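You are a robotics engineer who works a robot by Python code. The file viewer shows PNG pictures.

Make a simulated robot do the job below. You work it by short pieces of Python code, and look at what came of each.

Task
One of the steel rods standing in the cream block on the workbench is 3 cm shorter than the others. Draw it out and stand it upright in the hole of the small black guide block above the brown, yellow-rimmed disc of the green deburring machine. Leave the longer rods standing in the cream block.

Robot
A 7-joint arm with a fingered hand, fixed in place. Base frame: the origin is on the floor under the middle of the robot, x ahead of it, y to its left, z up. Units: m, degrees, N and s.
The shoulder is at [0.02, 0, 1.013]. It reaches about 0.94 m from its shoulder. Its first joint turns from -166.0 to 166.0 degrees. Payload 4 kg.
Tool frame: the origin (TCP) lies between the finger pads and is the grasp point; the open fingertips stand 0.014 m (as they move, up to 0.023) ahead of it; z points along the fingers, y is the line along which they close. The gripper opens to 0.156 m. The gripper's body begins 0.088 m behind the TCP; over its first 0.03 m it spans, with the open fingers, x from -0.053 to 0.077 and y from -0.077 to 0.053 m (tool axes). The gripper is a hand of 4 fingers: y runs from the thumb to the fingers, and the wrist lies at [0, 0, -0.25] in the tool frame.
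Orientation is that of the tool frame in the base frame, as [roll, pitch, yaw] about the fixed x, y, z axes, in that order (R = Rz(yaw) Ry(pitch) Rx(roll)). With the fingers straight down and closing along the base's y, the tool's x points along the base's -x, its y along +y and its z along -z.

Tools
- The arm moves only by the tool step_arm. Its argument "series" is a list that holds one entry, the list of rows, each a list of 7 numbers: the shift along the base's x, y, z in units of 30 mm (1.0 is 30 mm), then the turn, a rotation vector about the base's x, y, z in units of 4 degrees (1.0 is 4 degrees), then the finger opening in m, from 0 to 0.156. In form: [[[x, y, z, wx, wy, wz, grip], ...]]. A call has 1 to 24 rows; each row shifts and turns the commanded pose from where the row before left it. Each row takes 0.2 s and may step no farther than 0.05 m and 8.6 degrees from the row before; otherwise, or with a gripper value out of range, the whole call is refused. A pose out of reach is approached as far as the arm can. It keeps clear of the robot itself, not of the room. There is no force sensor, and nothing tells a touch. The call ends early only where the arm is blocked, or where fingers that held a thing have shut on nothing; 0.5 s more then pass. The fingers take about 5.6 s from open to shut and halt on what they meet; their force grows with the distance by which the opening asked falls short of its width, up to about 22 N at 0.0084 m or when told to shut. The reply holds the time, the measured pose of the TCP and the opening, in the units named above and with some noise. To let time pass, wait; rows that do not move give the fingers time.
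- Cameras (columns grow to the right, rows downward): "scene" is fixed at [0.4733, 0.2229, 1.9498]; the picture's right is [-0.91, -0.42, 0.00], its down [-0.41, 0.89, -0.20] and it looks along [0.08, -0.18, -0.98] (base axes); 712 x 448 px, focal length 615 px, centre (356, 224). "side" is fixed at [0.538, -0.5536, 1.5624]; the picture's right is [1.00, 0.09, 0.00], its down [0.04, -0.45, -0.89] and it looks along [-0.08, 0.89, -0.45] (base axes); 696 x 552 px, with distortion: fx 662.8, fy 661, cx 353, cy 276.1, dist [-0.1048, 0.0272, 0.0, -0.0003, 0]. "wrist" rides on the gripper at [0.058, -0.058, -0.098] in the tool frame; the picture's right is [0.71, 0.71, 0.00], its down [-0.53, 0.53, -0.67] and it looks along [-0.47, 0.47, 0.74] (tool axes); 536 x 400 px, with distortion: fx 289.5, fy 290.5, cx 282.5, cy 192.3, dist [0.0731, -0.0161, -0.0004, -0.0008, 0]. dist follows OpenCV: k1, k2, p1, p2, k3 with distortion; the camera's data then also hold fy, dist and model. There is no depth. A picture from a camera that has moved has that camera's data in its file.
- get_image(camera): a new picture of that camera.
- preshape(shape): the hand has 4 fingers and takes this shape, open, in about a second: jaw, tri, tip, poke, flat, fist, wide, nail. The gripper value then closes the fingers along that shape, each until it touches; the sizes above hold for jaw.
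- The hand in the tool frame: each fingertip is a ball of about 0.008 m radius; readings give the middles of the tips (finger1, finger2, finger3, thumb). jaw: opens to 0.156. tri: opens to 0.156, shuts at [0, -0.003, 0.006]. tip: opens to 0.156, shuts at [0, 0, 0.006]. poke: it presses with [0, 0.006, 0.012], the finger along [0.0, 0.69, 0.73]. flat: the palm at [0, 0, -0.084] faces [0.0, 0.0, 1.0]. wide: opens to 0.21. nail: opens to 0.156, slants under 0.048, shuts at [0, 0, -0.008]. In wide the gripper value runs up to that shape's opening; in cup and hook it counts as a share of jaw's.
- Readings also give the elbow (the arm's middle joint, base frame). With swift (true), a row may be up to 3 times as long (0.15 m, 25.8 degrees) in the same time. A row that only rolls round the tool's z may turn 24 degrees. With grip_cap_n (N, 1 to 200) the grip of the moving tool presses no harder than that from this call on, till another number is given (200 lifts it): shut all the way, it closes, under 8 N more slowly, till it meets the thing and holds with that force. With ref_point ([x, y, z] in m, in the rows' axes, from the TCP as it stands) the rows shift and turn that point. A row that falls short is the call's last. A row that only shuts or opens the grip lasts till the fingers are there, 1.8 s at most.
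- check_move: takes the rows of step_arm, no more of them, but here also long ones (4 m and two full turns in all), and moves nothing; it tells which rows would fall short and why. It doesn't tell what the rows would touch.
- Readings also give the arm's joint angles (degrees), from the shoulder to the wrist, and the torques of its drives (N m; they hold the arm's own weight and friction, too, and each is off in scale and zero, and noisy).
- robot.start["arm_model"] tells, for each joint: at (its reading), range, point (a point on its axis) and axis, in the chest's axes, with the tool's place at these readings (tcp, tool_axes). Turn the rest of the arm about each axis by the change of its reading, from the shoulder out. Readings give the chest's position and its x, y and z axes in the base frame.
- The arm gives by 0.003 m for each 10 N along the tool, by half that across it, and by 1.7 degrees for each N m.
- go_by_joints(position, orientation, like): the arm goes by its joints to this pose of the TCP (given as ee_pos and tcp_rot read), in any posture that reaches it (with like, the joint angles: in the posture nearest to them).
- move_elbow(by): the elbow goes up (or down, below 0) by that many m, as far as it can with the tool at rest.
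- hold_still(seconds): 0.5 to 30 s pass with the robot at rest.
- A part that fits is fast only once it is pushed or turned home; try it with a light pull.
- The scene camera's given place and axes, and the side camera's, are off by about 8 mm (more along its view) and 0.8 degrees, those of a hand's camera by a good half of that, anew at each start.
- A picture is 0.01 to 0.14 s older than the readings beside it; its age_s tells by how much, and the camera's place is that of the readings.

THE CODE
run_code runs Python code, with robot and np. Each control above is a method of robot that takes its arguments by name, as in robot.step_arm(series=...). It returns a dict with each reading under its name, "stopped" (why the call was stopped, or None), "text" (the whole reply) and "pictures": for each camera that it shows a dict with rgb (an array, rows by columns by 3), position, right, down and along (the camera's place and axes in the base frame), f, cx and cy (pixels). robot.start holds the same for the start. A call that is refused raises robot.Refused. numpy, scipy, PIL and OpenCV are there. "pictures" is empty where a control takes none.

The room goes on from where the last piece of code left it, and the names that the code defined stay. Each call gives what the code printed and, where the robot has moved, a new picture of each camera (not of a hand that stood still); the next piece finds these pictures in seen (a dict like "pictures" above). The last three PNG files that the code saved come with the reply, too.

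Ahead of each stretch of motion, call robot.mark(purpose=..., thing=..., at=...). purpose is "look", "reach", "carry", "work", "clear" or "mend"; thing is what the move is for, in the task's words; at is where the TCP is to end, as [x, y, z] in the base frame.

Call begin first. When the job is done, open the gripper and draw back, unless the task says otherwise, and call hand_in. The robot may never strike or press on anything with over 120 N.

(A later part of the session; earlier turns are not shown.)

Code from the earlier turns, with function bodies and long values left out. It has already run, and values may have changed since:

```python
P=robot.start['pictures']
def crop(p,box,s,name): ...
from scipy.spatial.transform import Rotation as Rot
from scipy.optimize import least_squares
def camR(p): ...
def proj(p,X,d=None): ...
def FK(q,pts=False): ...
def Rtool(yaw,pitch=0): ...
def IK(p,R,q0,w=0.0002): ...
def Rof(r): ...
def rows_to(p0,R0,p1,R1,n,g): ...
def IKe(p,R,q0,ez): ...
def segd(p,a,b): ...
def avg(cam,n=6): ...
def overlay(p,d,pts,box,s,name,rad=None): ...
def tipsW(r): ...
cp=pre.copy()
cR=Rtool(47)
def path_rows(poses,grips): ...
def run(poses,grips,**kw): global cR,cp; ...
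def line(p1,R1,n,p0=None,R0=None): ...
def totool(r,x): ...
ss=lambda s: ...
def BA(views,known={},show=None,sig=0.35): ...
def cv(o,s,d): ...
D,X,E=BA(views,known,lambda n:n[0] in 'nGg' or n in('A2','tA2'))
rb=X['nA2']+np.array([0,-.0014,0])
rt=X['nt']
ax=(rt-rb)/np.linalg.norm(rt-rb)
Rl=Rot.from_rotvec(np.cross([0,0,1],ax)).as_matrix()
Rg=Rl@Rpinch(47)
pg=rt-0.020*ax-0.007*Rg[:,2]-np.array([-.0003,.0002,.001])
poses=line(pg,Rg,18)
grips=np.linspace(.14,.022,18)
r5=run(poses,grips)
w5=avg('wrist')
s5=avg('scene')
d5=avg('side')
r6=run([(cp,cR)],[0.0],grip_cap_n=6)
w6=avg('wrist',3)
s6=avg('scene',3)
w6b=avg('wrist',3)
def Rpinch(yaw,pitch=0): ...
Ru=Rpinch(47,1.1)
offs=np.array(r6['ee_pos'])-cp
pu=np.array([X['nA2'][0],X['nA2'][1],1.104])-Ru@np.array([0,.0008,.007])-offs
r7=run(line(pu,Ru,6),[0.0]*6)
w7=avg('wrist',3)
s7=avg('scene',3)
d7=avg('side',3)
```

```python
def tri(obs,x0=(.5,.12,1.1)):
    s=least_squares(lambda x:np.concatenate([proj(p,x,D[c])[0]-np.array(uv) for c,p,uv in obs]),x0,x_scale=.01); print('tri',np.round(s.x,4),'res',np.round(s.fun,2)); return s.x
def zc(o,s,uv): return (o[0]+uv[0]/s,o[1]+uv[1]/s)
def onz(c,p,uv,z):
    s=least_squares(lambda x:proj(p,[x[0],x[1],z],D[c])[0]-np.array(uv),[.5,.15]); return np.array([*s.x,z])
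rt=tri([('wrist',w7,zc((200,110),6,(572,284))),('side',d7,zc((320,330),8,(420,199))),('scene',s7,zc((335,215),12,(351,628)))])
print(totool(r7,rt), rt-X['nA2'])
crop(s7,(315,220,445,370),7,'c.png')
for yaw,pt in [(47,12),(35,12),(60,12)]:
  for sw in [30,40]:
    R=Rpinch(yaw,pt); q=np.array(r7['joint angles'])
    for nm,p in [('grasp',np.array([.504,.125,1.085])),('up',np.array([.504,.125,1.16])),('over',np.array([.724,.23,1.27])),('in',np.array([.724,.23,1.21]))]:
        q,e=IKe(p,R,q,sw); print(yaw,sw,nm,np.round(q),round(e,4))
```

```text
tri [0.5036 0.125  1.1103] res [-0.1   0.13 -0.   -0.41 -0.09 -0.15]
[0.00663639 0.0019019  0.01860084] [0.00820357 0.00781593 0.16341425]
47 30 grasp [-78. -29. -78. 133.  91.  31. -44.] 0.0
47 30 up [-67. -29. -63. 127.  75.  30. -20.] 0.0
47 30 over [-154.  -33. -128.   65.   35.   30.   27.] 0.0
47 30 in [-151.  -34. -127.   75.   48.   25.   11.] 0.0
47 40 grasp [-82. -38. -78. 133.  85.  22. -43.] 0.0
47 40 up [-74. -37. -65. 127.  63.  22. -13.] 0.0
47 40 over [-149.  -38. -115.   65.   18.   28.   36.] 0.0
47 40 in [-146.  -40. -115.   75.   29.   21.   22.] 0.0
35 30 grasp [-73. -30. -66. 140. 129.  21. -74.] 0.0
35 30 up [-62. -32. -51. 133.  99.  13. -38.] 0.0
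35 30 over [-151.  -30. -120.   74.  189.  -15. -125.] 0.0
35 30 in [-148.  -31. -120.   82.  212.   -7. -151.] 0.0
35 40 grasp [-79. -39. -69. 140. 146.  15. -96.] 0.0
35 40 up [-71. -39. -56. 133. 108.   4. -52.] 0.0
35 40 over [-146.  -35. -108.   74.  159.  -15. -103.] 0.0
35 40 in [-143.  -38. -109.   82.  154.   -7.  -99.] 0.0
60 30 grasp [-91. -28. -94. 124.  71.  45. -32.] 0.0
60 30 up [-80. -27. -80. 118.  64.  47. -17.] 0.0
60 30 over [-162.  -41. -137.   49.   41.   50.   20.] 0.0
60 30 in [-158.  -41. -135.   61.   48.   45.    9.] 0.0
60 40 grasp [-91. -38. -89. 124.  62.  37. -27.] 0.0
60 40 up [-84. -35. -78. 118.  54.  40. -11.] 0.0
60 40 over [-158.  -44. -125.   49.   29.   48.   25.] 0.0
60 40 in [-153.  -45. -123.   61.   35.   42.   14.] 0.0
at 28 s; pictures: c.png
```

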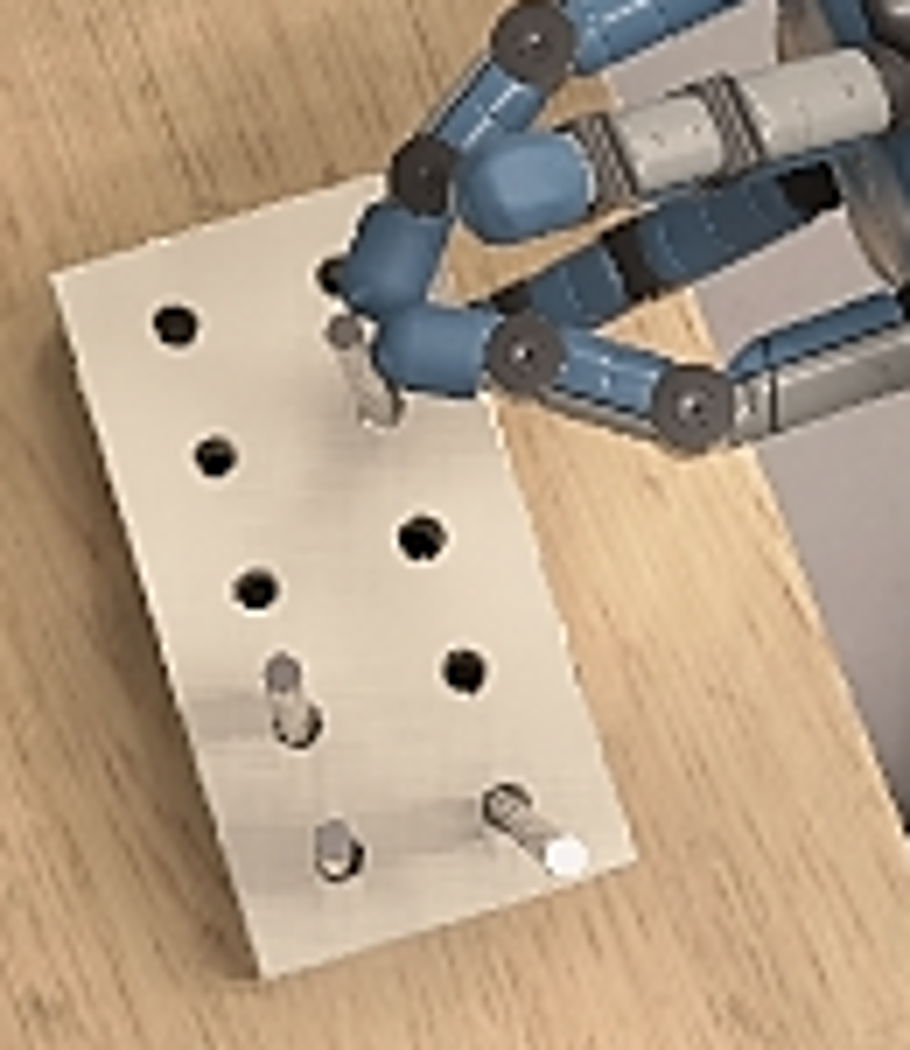

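```python
cp=np.array(r7['ee_pos']); cR=Rof(r7)
print(totool(r7,onz('scene',s7,(395.9,342.1),1.137)))
rb=X['nA2']+np.array([.001,.001,0]); ax=(rt-rb)/np.linalg.norm(rt-rb)
Rl=Rot.from_rotvec(np.cross([0,0,1],ax)).as_matrix(); Rg=Rl@Rpinch(47,12)
pb=cp-0.012*Rtool(47)[:,2]; pb[2]=1.098
robot.mark(purpose='mend',thing='the short steel rod',at=[float(v) for v in pb])
r8=run(line(pb,Rg,5),np.linspace(.006,.03,5))
r8=robot.preshape(shape='nail'); print(r8['text'])
print(totool(r8,rt))
```

```text
[ 0.03320399 -0.10670208  0.01965259]
time: 29.4
ee_pos: [0.4837, 0.1018, 1.0977]
tcp_rot: [-178.5, -74.6, 45.2]
grip_width: 0.0293
shape: tip
fingertips: [[0.1151, -0.0003, -0.0116], [-0.0003, 0.0231, 0.0056], [-0.1148, -0.0004, -0.0109], [-0.0001, -0.0228, 0.0059]]
joint angles: [-63.6, -28.3, -66.3, 133.7, 77.3, 32.0, -28.4]
joint torques: [0.43, 1.69, 3.4, -6.61, 0.36, 0.63, 0.04]
elbow: [-0.011, -0.1426, 1.3059]
joints allow a turn about the tool's z of: [200.0, -270.0]
chest position: [-0.0, -0.0008, 1.0136]
chest axes: [[1.0, 0.0, 0.0], [0.0, 1.0, 0.0], [0.0, 0.0, 1.0]]
cmd [0.4813 0.1037 1.098 ] [-179.19  -74.53   46.21]
time: 30.3
ee_pos: [0.4837, 0.1018, 1.0977]
tcp_rot: [-178.5, -74.6, 45.3]
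grip_width: 0.1482
shape: nail
fingertips: [[0.1151, -0.0003, -0.0116], [0.0003, 0.0843, 0.0074], [-0.1148, -0.0004, -0.0109], [0.0004, -0.085, 0.0074]]
joint angles: [-63.6, -28.3, -66.3, 133.7, 77.3, 32.0, -28.5]
joint torques: [-0.3, 1.15, 3.23, -6.36, 0.43, 0.66, 0.04]
elbow: [-0.011, -0.1426, 1.3059]
chest position: [-0.0, -0.0008, 1.0136]
chest axes: [[1.0, 0.0, 0.0], [0.0, 1.0, 0.0], [0.0, 0.0, 1.0]]
[ 0.0202725  -0.00146793  0.02604014]
at 30 s; pictures: scene, wrist, side
```

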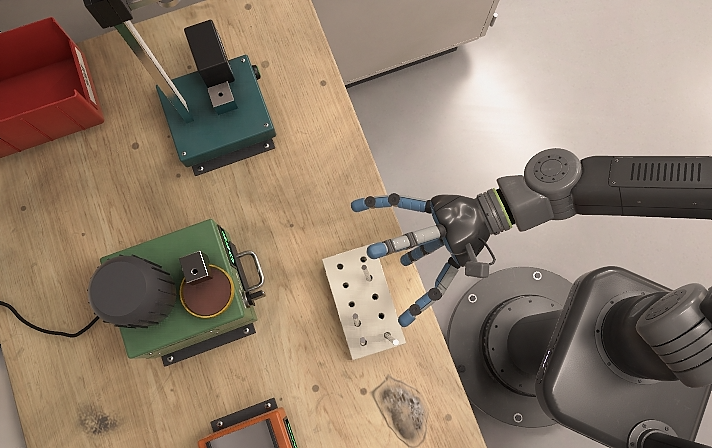

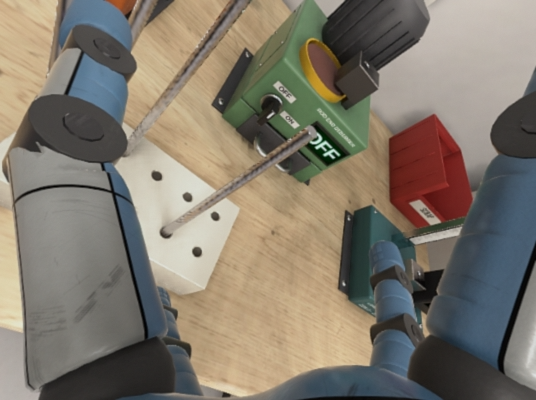

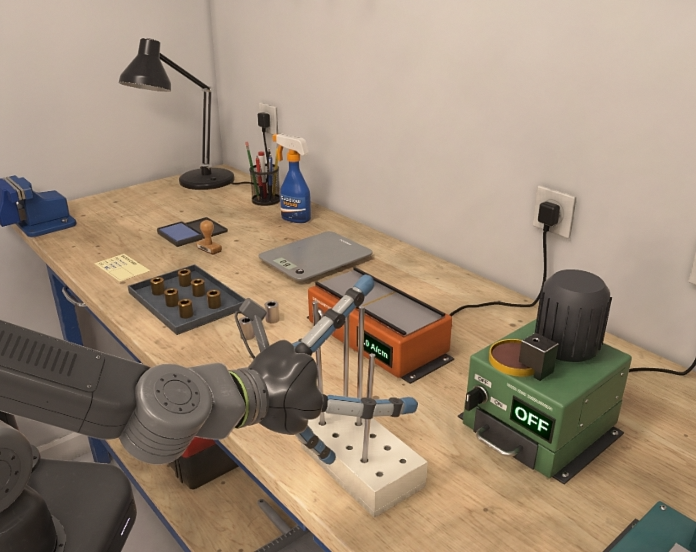

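```python
w8=avg('wrist',3)
pg=rt-0.020*ax+0.005*Rg[:,2]-np.array([.001,-.0008,0])
robot.mark(purpose='reach',thing='the short steel rod',at=[float(v) for v in pg])
r9=run(line(pg,Rg,18),np.linspace(.135,.02,18))
w9=avg('wrist',3); s9=avg('scene',3); d9=avg('side',3)
print('top',totool(r9,rt),'grasp',totool(r9,rt-.02*ax),'hole',totool(r9,rb))
overlay(w9,D['wrist'],list(tipsW(r9))+[rt],(200,110,370,260),6,'a.png',.008)
overlay(d9,D['side'],tipsW(r9),(320,330,410,480),8,'b.png',.008)
overlay(s9,D['scene'],tipsW(r9),(325,230,405,310),12,'c.png',.008)
```

```text
time: 38.0
ee_pos: [0.505, 0.1274, 1.0909]
tcp_rot: [-178.5, -74.6, 45.3]
grip_width: 0.02
shape: nail
fingertips: [[0.111, -0.0003, -0.0081], [0.0001, 0.0173, -0.0077], [-0.1093, 0.0001, -0.0071], [0.0002, -0.0181, -0.0079]]
joint angles: [-74.4, -24.9, -73.4, 131.4, 85.6, 30.6, -34.8]
joint torques: [-0.2, 1.55, 3.08, -6.44, 0.38, 0.78, 0.02]
elbow: [0.0234, -0.1346, 1.3129]
joints allow a turn about the tool's z of: [200.0, -270.0]
chest position: [-0.0, -0.0008, 1.0136]
chest axes: [[1.0, 0.0, 0.0], [0.0, 1.0, 0.0], [0.0, 0.0, 1.0]]
cmd [0.505  0.1284 1.089 ] [-179.19  -74.53   46.21]
top [ 0.01801753  0.00051336 -0.00781662] grasp [-0.00155052  0.00058176 -0.003683  ] hole [-0.14216152  0.00107329  0.02602014]
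at 38 s; pictures: scene, wrist, side, a.png, b.png, c.png
```

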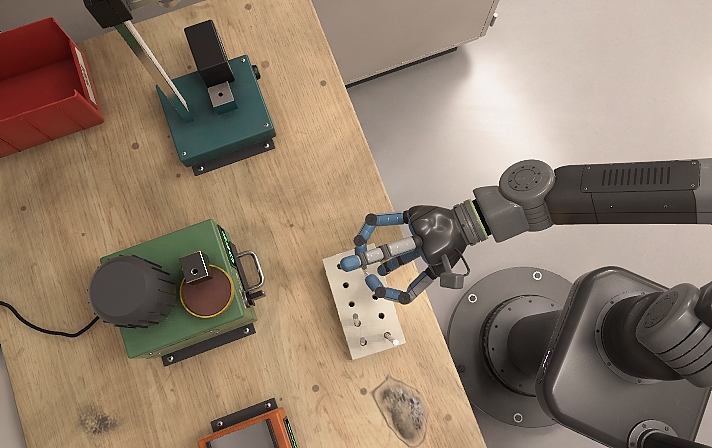

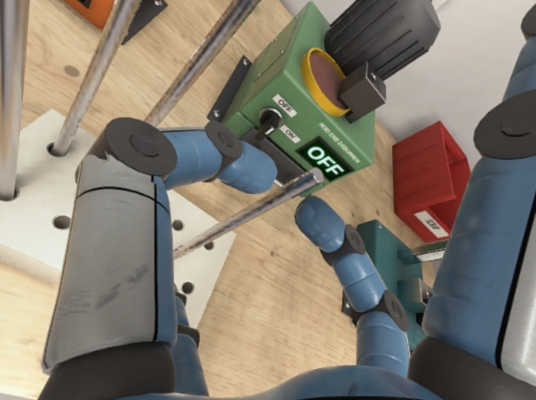

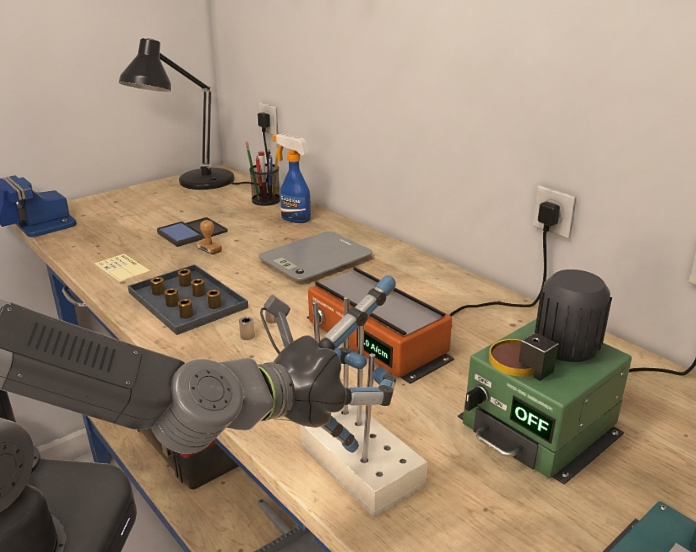

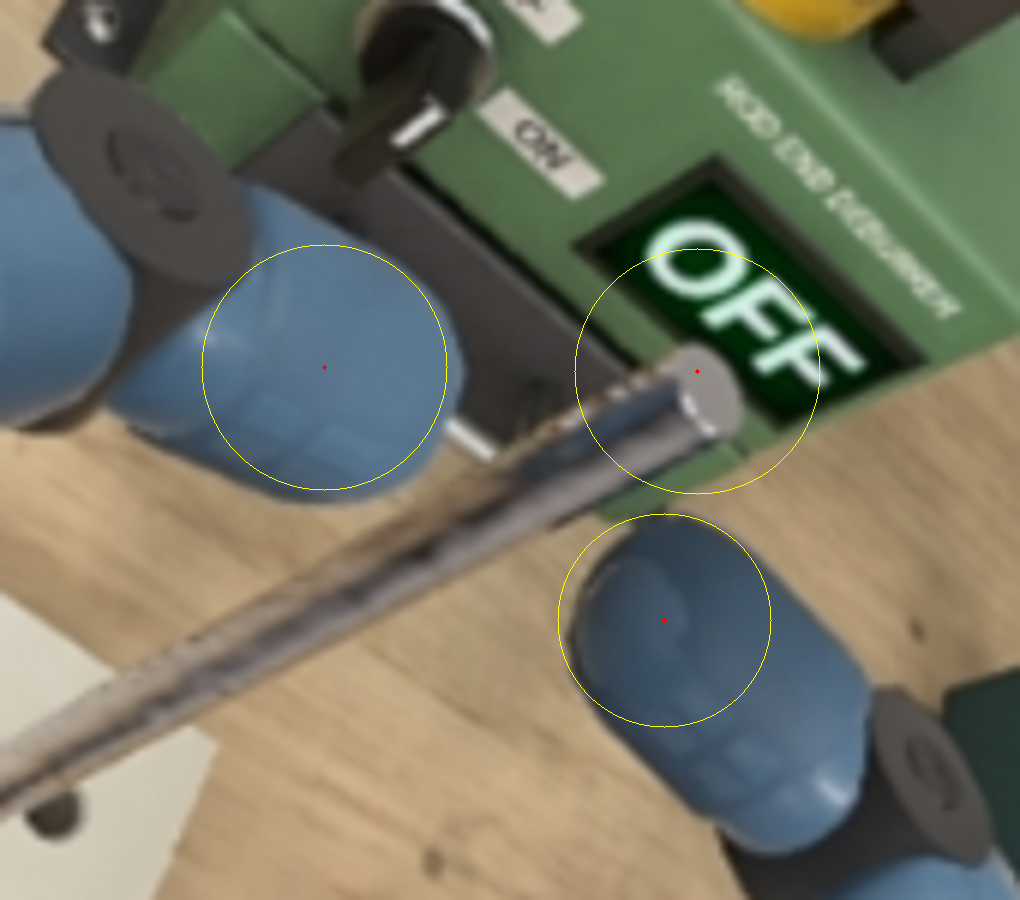

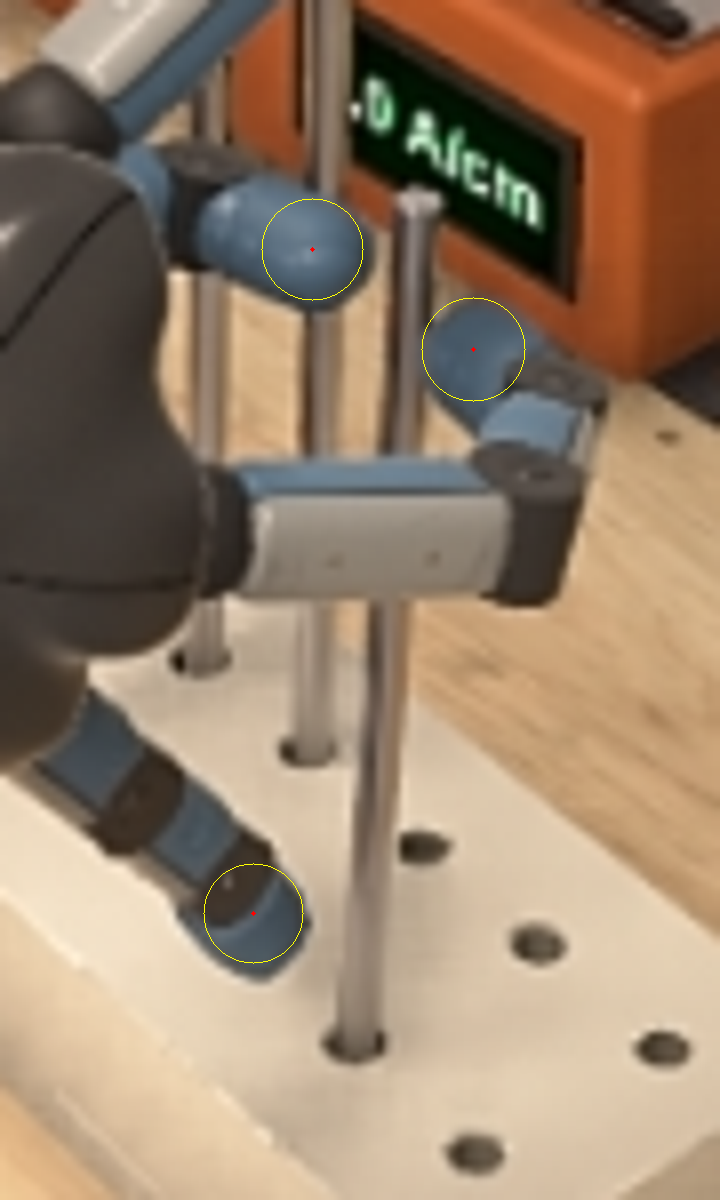

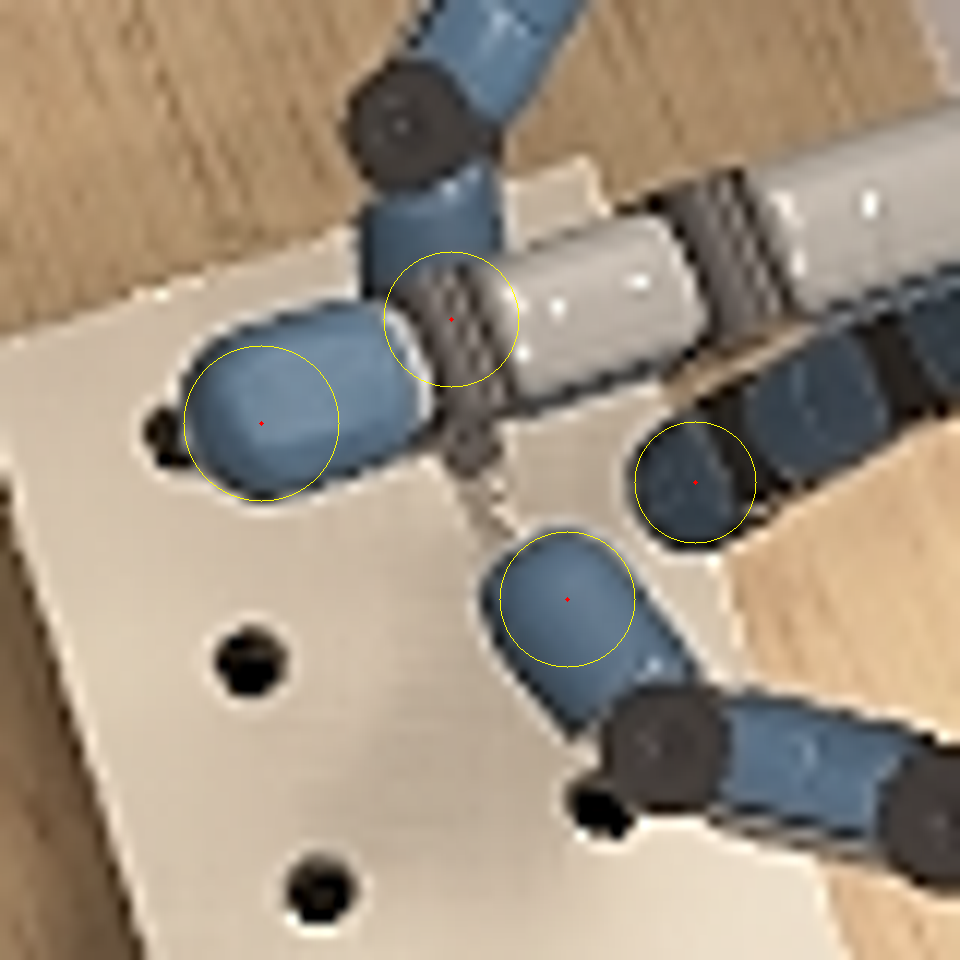

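```python
r10=run([(cp,cR)],[0.0],grip_cap_n=5)
w10=avg('wrist',2)
r11=robot.hold_still(seconds=1.5); print(r11['text'])
w11=avg('wrist',2); s11=avg('scene',3)
overlay(w10,D['wrist'],list(tipsW(r10))+[rt],(200,110,370,260),6,'a.png',.008)
overlay(w11,D['wrist'],list(tipsW(r11))+[rt],(200,110,370,260),6,'b.png',.008)
overlay(s11,D['scene'],tipsW(r11),(325,230,405,310),12,'c.png',.008)
```

```text
time: 39.7
ee_pos: [0.5049, 0.1272, 1.091]
tcp_rot: [-178.6, -74.7, 45.2]
grip_width: 0.0031
shape: nail
fingertips: [[0.1023, -0.0005, -0.0015], [0.0006, 0.0074, -0.0074], [-0.1017, -0.0001, -0.0004], [-0.0005, -0.0096, -0.0081]]
joint angles: [-74.4, -25.0, -73.4, 131.4, 85.5, 30.6, -34.7]
joint torques: [-0.29, 1.42, 3.21, -6.41, 0.39, 0.79, 0.02]
elbow: [0.0234, -0.1346, 1.3129]
joints allow a turn about the tool's z of: [200.0, -270.0]
chest position: [-0.0, -0.0008, 1.0136]
chest axes: [[1.0, 0.0, 0.0], [0.0, 1.0, 0.0], [0.0, 0.0, 1.0]]
cmd [0.505  0.1284 1.089 ] [-179.19  -74.53   46.21]
time: 41.2
ee_pos: [0.5049, 0.1272, 1.091]
tcp_rot: [-178.6, -74.7, 45.2]
grip_width: 0.0031
shape: nail
fingertips: [[0.0958, -0.0002, 0.0022], [0.0006, 0.0074, -0.0074], [-0.0947, -0.0003, 0.0013], [-0.0005, -0.0096, -0.0081]]
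joint angles: [-74.4, -25.0, -73.4, 131.4, 85.6, 30.6, -34.8]
joint torques: [-0.28, 1.54, 3.16, -6.52, 0.4, 0.78, 0.03]
elbow: [0.0234, -0.1346, 1.3129]
chest position: [-0.0, -0.0008, 1.0136]
chest axes: [[1.0, 0.0, 0.0], [0.0, 1.0, 0.0], [0.0, 0.0, 1.0]]
at 41 s; pictures: scene, wrist, side, a.png, b.png, c.png
```

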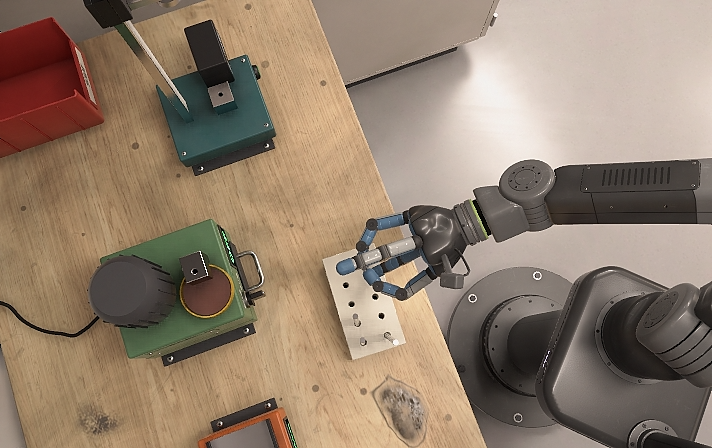

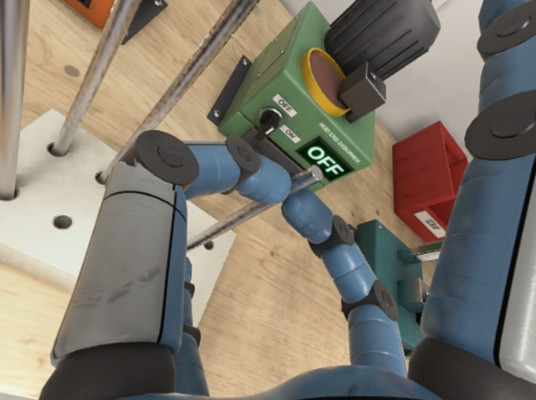

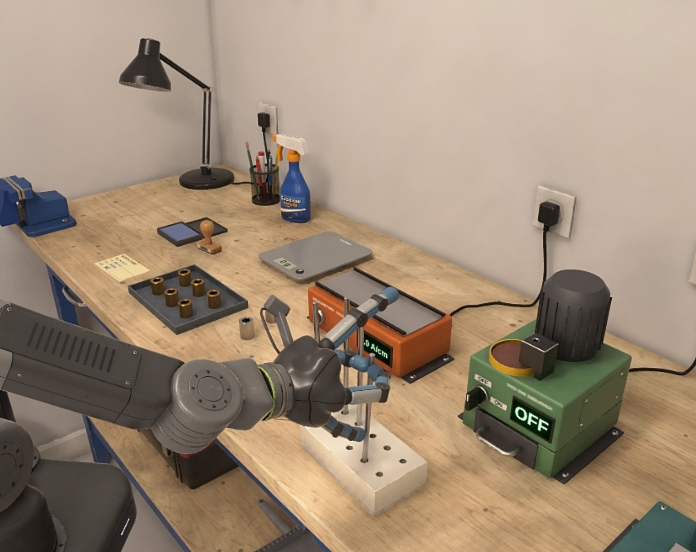

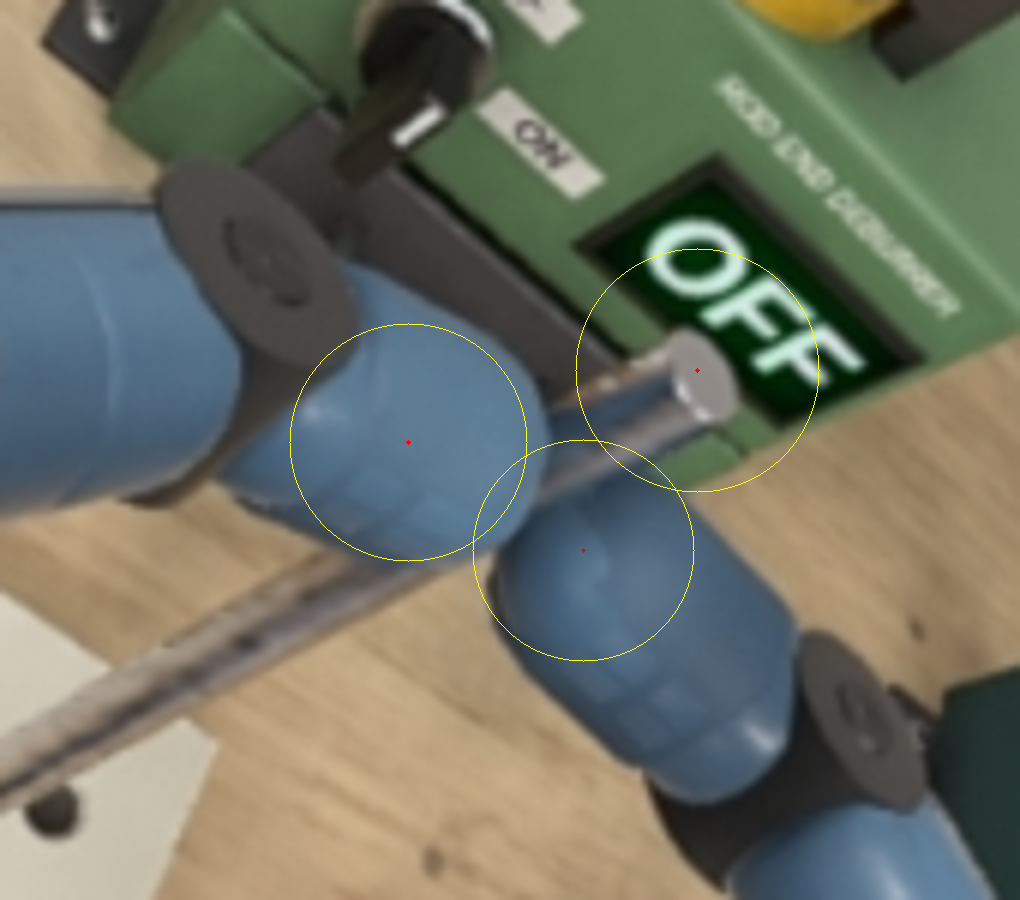

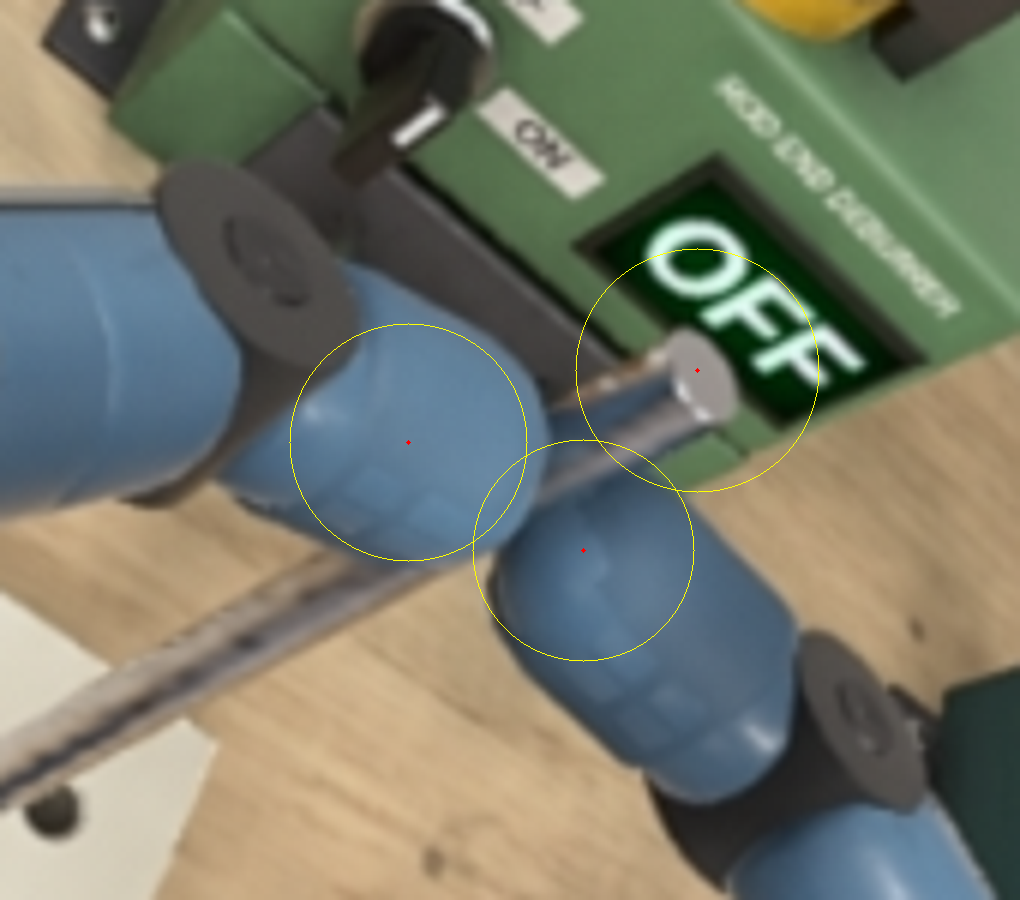

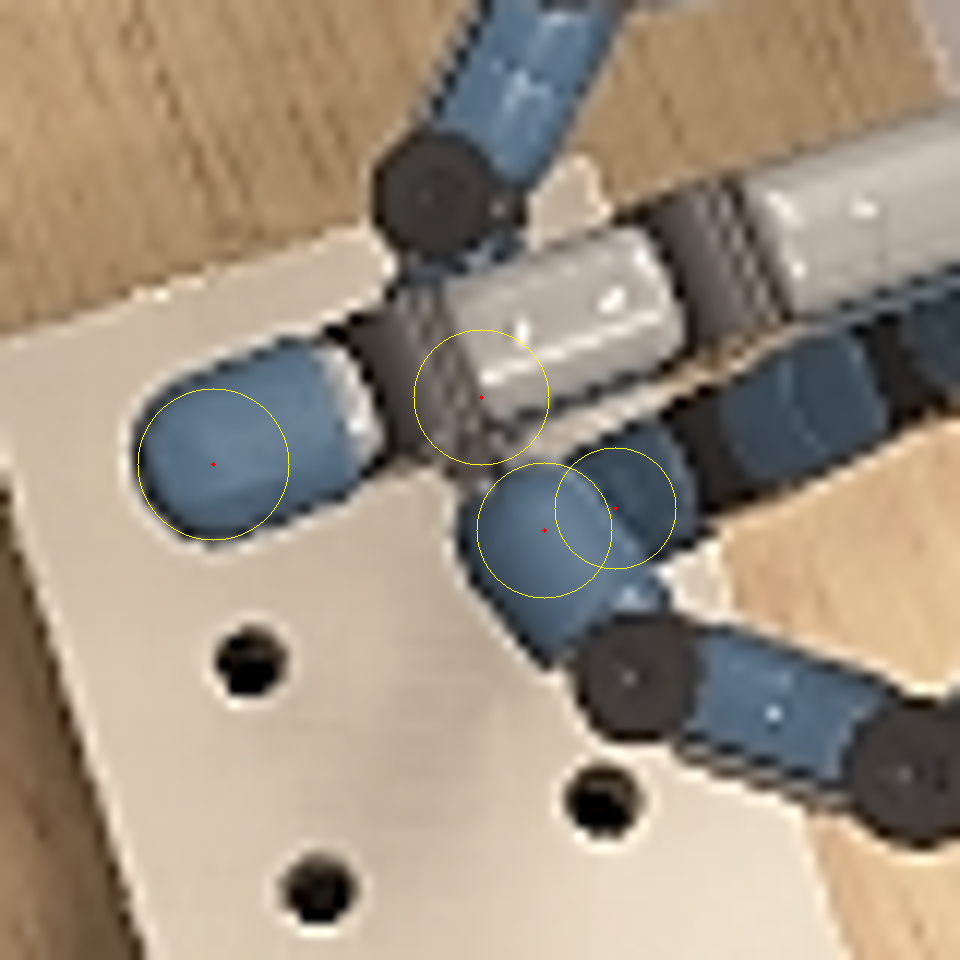

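```python
r12=robot.hold_still(seconds=0.6); print(r12['text'])
```

```text
time: 41.8
ee_pos: [0.5049, 0.1272, 1.091]
tcp_rot: [-178.6, -74.7, 45.2]
grip_width: 0.0031
shape: nail
fingertips: [[0.0958, -0.0002, 0.0022], [0.0006, 0.0074, -0.0074], [-0.0947, -0.0003, 0.0013], [-0.0005, -0.0096, -0.0081]]
joint angles: [-74.4, -25.0, -73.4, 131.4, 85.6, 30.6, -34.8]
joint torques: [-0.5, 1.55, 3.24, -6.46, 0.4, 0.8, 0.04]
elbow: [0.0234, -0.1346, 1.3129]
chest position: [-0.0, -0.0008, 1.0136]
chest axes: [[1.0, 0.0, 0.0], [0.0, 1.0, 0.0], [0.0, 0.0, 1.0]]
at 42 s; pictures: scene, wrist, side
```

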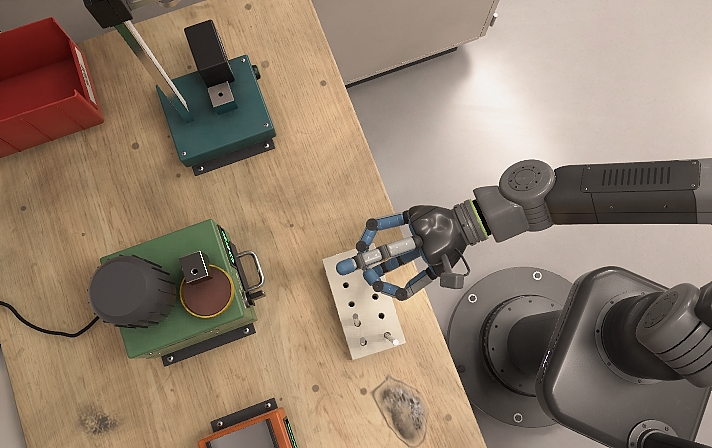

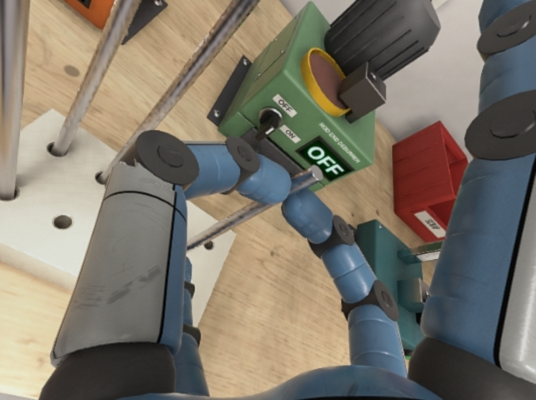

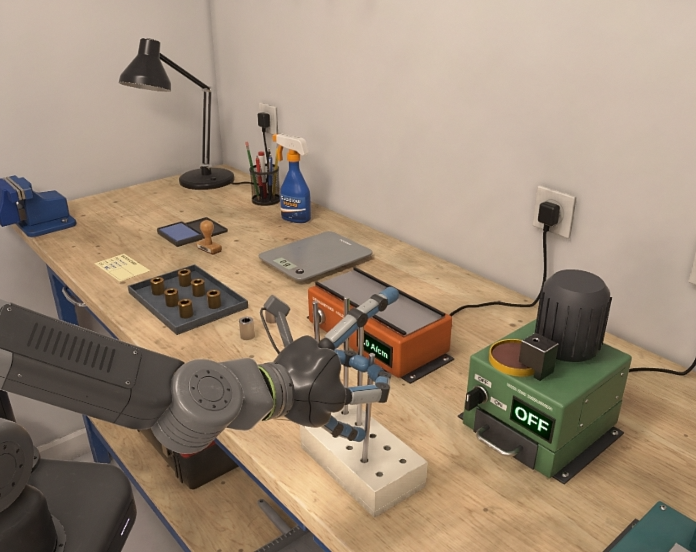

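```python
Ru=Rpinch(47,12.3); gp=np.array([0,-.0005,-.004])
pu=np.array([X['nA2'][0],X['nA2'][1],1.106])-Ru@gp-np.array([.0008,-.001,0])
robot.mark(purpose='work',thing='the short steel rod',at=[float(pu[0]),float(pu[1]),1.15])
r13=run(line(pu,Ru,7),[0.0]*7)
w13=avg('wrist',2); s13=avg('scene',3); d13=avg('side',3)
overlay(w13,D['wrist'],list(tipsW(r13)),(200,110,370,260),6,'a.png',.008)
overlay(d13,D['side'],tipsW(r13),(320,330,410,480),8,'b.png',.008)
overlay(s13,D['scene'],tipsW(r13),(325,230,405,310),12,'c.png',.008)
```

```text
time: 43.7
ee_pos: [0.4984, 0.1201, 1.1057]
tcp_rot: [178.8, -77.5, 48.2]
grip_width: 0.0033
shape: nail
fingertips: [[0.094, -0.0004, 0.0026], [-0.0003, 0.0084, -0.008], [-0.0931, 0.0001, 0.0021], [0.0004, -0.0092, -0.0088]]
joint angles: [-71.3, -28.1, -70.9, 132.3, 85.3, 31.0, -36.3]
joint torques: [-0.44, 1.24, 3.54, -6.33, 0.47, 0.81, 0.01]
elbow: [0.0089, -0.1458, 1.305]
joints allow a turn about the tool's z of: [200.0, -270.0]
chest position: [-0.0, -0.0008, 1.0136]
chest axes: [[1.0, 0.0, 0.0], [0.0, 1.0, 0.0], [0.0, 0.0, 1.0]]
cmd [0.4976 0.1207 1.1051] [180.  -77.7  47. ]
at 44 s; pictures: scene, wrist, side, a.png, b.png, c.png
```

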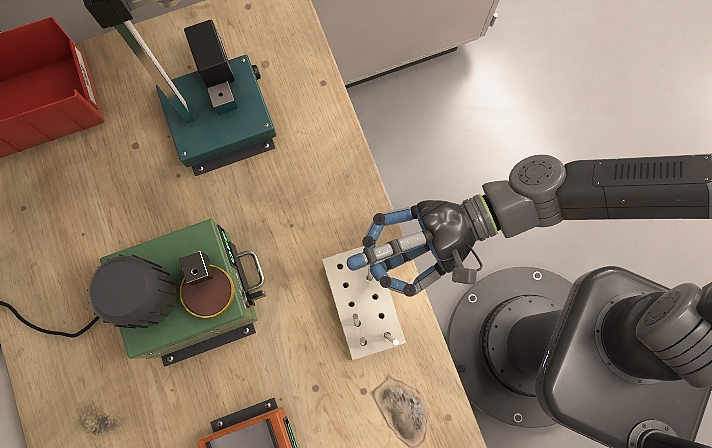

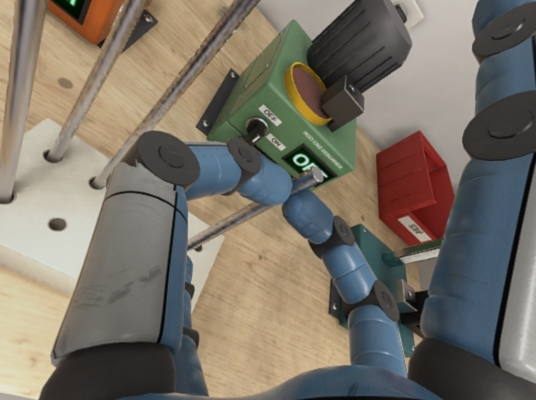

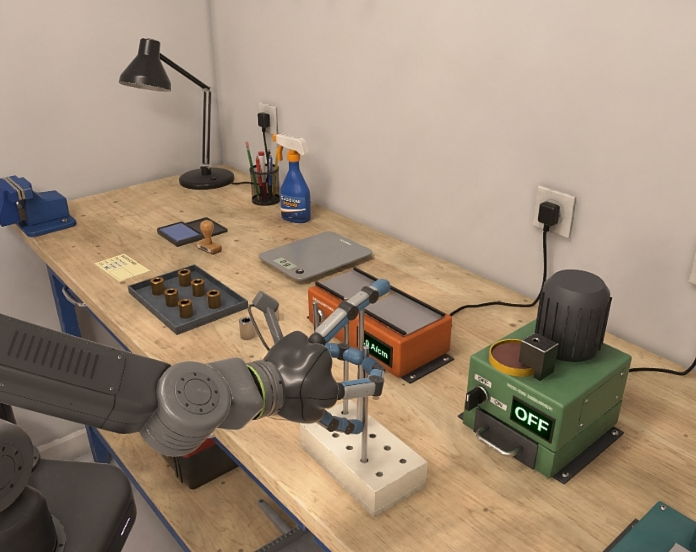

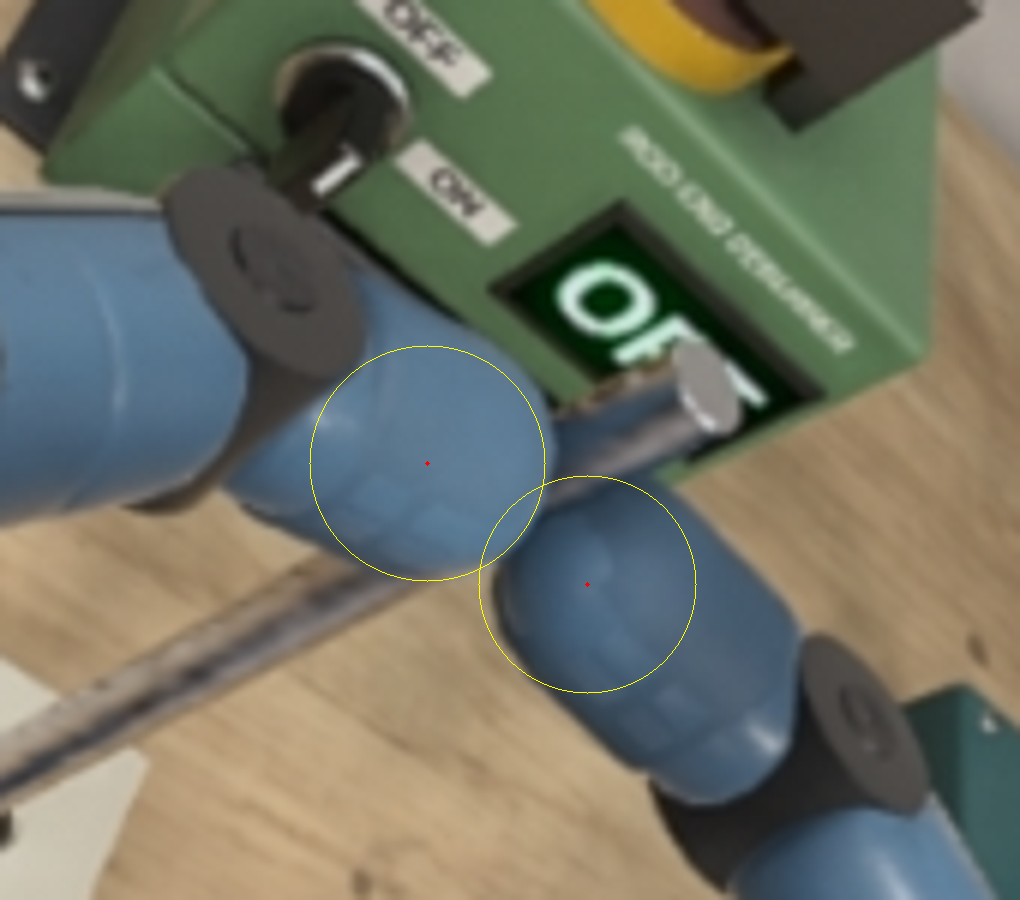

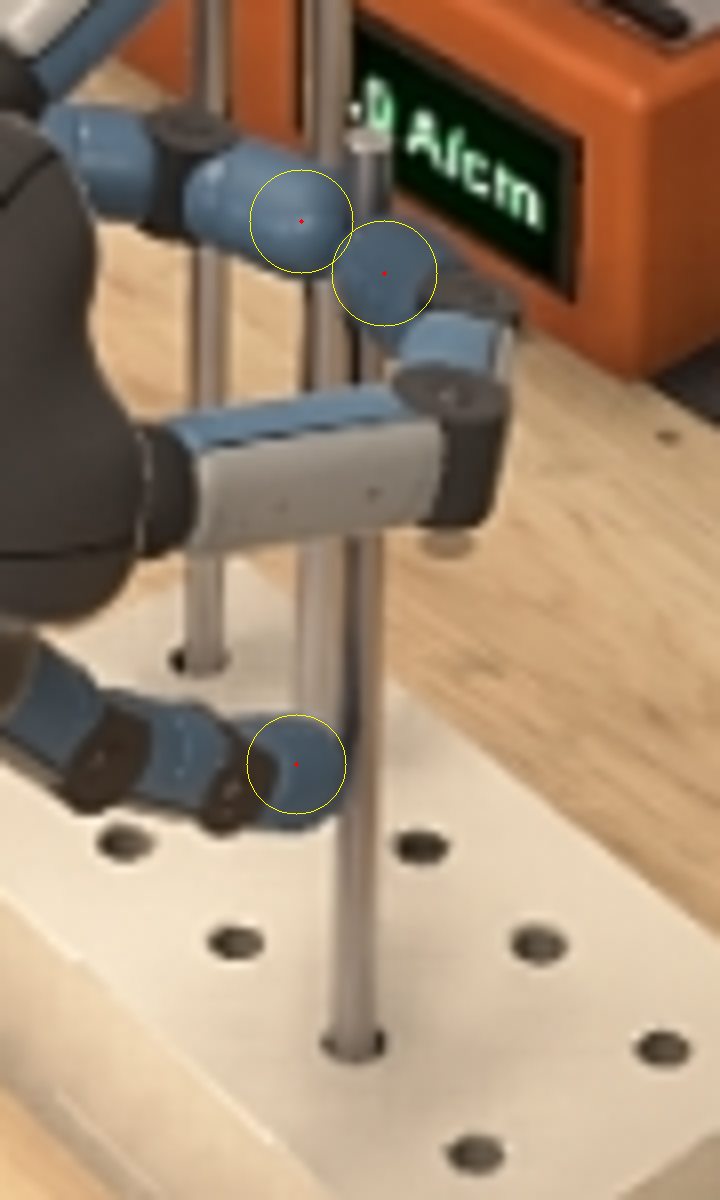

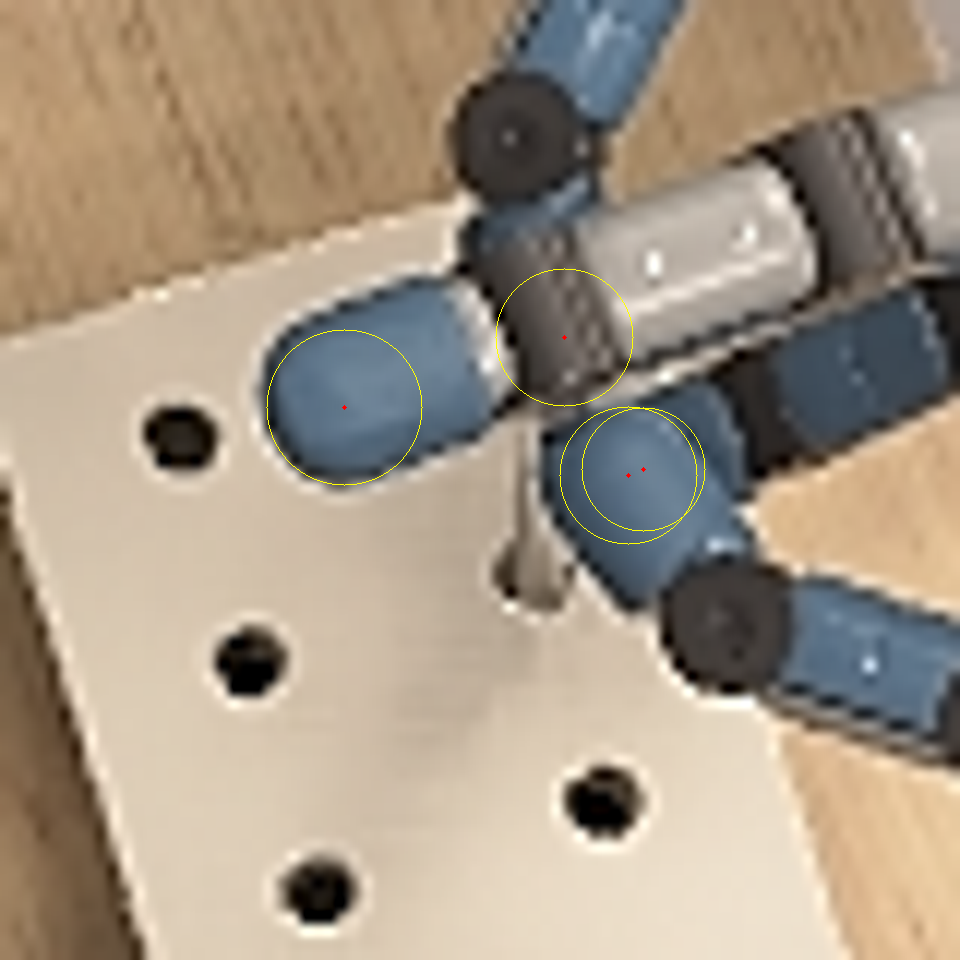

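```python
caps=[]
for sg in (1,-1):
    ch=[(0,sg*.009,-.008),(0,sg*.029,-.005),(0,sg*.048,-.031),(0,sg*.044,-.088)]
    caps+=[(a,b,.0105) for a,b in zip(ch,ch[1:])]
    ch=[(sg*.094,0,.0026),(sg*.08,0,-.043),(sg*.044,0,-.088)]
    caps+=[(a,b,.0105) for a,b in zip(ch,ch[1:])]
caps+=[((0,0,-.125),(0,0,-.13),.05),((.062,-.062,-.105),(.063,-.063,-.11),.02),((0,0,-.13),(0,0,-.25),.045)]
G=X['G']
for yaw in [35,40,45,50,55,60,65,70]:
    R=Rpinch(yaw,12.3); p=np.array([G[0],G[1],1.265])-R@gp; out=[]
    for c in ('scene','side'):
        out.append(min(segd(p+R@(np.array(a)+(np.array(b)-a)*t),P[c]['position'],G)-rr for a,b,rr in caps for t in np.linspace(0,1,12)))
    q,e=IKe(p,R,np.array([-154,-33,-128,65,35,30,27.]),25)
    print(yaw,np.round(out,4),np.round(q))
```

```text
35 [0.0039 0.0655] [-154.  -27. -127.   74.   24.   15.   44.]
40 [0.0002 0.065 ] [-155.  -29. -130.   71.   36.   22.   31.]
45 [-0.0031  0.0646] [-157.  -30. -133.   68.   42.   29.   24.]
50 [-0.0059  0.0642] [-159.  -33. -137.   63.   45.   36.   20.]
55 [-0.008   0.0639] [-161.  -36. -140.   57.   46.   44.   19.]
60 [-0.0086  0.0637] [-164.  -39. -144.   50.   47.   51.   18.]
65 [-0.0074  0.0517] [-168.  -44. -147.   41.   47.   60.   19.]
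70 [-0.0035  0.0415] [-173.  -52. -151.   25.   47.   70.   22.]
at 44 s; pictures: none, as the robot has not moved
```

```python
for yaw in [20,25,30,33,36]:
    R=Rpinch(yaw,12.3); p=np.array([G[0],G[1],1.265])-R@gp
    cl=[round(min(segd(p+R@(np.array(a)+(np.array(b)-a)*t),P['scene']['position'],G+[0,0,h])-rr for a,b,rr in caps for t in np.linspace(0,1,12))*1000,1) for h in (0,.01,.02,.04)]
    print(yaw,cl)
    for sw in [10,20,30]:
        q=np.array([-154,-33,-128,65,10,20,50.]); o=[]
        for z_ in (1.275,1.255,1.235,1.215):
            q,e=IKe(np.array([p[0],p[1],z_]),R,q,sw); o.append(np.round(q[4:]).astype(int).tolist())
        print('   ',sw,o)
```

```text
20 [np.float64(-0.5), np.float64(-1.5), np.float64(-2.5), np.float64(-4.5)]
    10 [[-25, 10, 107], [-34, 7, 116], [-55, 4, 137], [-98, 3, 180]]
    20 [[-55, 13, 129], [-67, 12, 141], [-81, 10, 155], [-98, 10, 172]]
    30 [[-72, 19, 139], [-81, 17, 147], [-91, 16, 157], [-101, 16, 167]]
25 [np.float64(1.7), np.float64(0.5), np.float64(-0.7), np.float64(-3.4)]
    10 [[18, 10, 63], [26, 8, 54], [43, 5, 37], [78, 4, 2]]
    20 [[-22, 11, 95], [-28, 8, 101], [-39, 5, 112], [-71, 3, 144]]
    30 [[-51, 14, 117], [-61, 12, 126], [-73, 10, 138], [-89, 9, 154]]
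30 [np.float64(3.8), np.float64(2.3), np.float64(0.8), np.float64(-2.2)]
    10 [[42, 15, 38], [51, 13, 28], [63, 12, 16], [77, 11, 2]]
    20 [[13, 13, 59], [20, 10, 52], [30, 7, 41], [50, 5, 21]]
    30 [[-20, 13, 85], [-23, 10, 87], [-27, 7, 91], [-36, 4, 99]]
33 [np.float64(4.9), np.float64(3.4), np.float64(1.7), np.float64(-1.5)]
    10 [[49, 19, 30], [57, 17, 22], [66, 16, 12], [76, 15, 1]]
    20 [[27, 16, 45], [34, 13, 37], [44, 11, 27], [57, 10, 13]]
    30 [[-2, 14, 66], [0, 12, 64], [4, 9, 59], [12, 6, 51]]
36 [np.float64(3.0), np.float64(4.3), np.float64(2.6), np.float64(-0.8)]
    10 [[54, 23, 25], [60, 22, 18], [68, 21, 10], [75, 20, 1]]
    20 [[35, 19, 36], [42, 17, 29], [50, 15, 20], [60, 14, 10]]
    30 [[11, 17, 52], [16, 14, 48], [22, 12, 41], [31, 10, 31]]
at 44 s; pictures: none, as the robot has not moved
```

```python
Rh=Rpinch(35,12.3); ph=np.array([G[0],G[1],1.277])-Rh@gp
pa,Ra=cp.copy(),cR.copy(); w=Rot.from_matrix(Rh@Ra.T).as_rotvec(); poses=[]
for i in range(1,25):
    h=ss((i-6)/18); v=ss(i/17)
    poses.append((pa+(ph-pa)*np.array([h,h,v]),Rot.from_rotvec(w*h).as_matrix()@Ra))
print(robot.check_move(series=[path_rows(poses,[0.]*24)])['text'])
robot.mark(purpose='carry',thing='the short steel rod',at=[float(ph[0]),float(ph[1]),1.22])
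r14=run(poses,[0.0]*24)
w14=avg('wrist',4); s14=avg('scene',6); d14=avg('side',6)
overlay(w14,D['wrist'],list(tipsW(r14)),(200,110,370,260),6,'a.png',.008)
crop(d14,(480,180,600,380),6,'b.png')
crop(s14,(140,220,240,300),11,'c.png')
```

```text
every row is in reach
fingertips at the last pose, as now bent (base frame): [[0.744, 0.241, 1.367], [0.724, 0.216, 1.278], [0.71, 0.218, 1.184], [0.713, 0.23, 1.278]]
time: 48.8
ee_pos: [0.727, 0.2293, 1.2749]
tcp_rot: [-179.7, -77.7, 34.5]
grip_width: 0.0025
shape: nail
fingertips: [[0.094, -0.0004, 0.0026], [-0.0003, 0.0084, -0.008], [-0.0931, 0.0001, 0.0021], [0.0007, -0.0079, -0.0093]]
joint angles: [-49.0, 29.8, -59.6, 72.3, 95.6, 43.1, 15.7]
joint torques: [0.15, -12.68, -4.05, -7.37, 0.62, -0.38, 0.07]
elbow: [0.1602, 0.112, 1.2882]
joints allow a turn about the tool's z of: [150.0, -190.0]
chest position: [-0.0, -0.0008, 1.0136]
chest axes: [[1.0, 0.0, 0.0], [0.0, 1.0, 0.0], [0.0, 0.0, 1.0]]
cmd [0.7247 0.2287 1.2761] [-180.   -77.7   35. ]
at 49 s; pictures: scene, wrist, side, a.png, b.png, c.png
```

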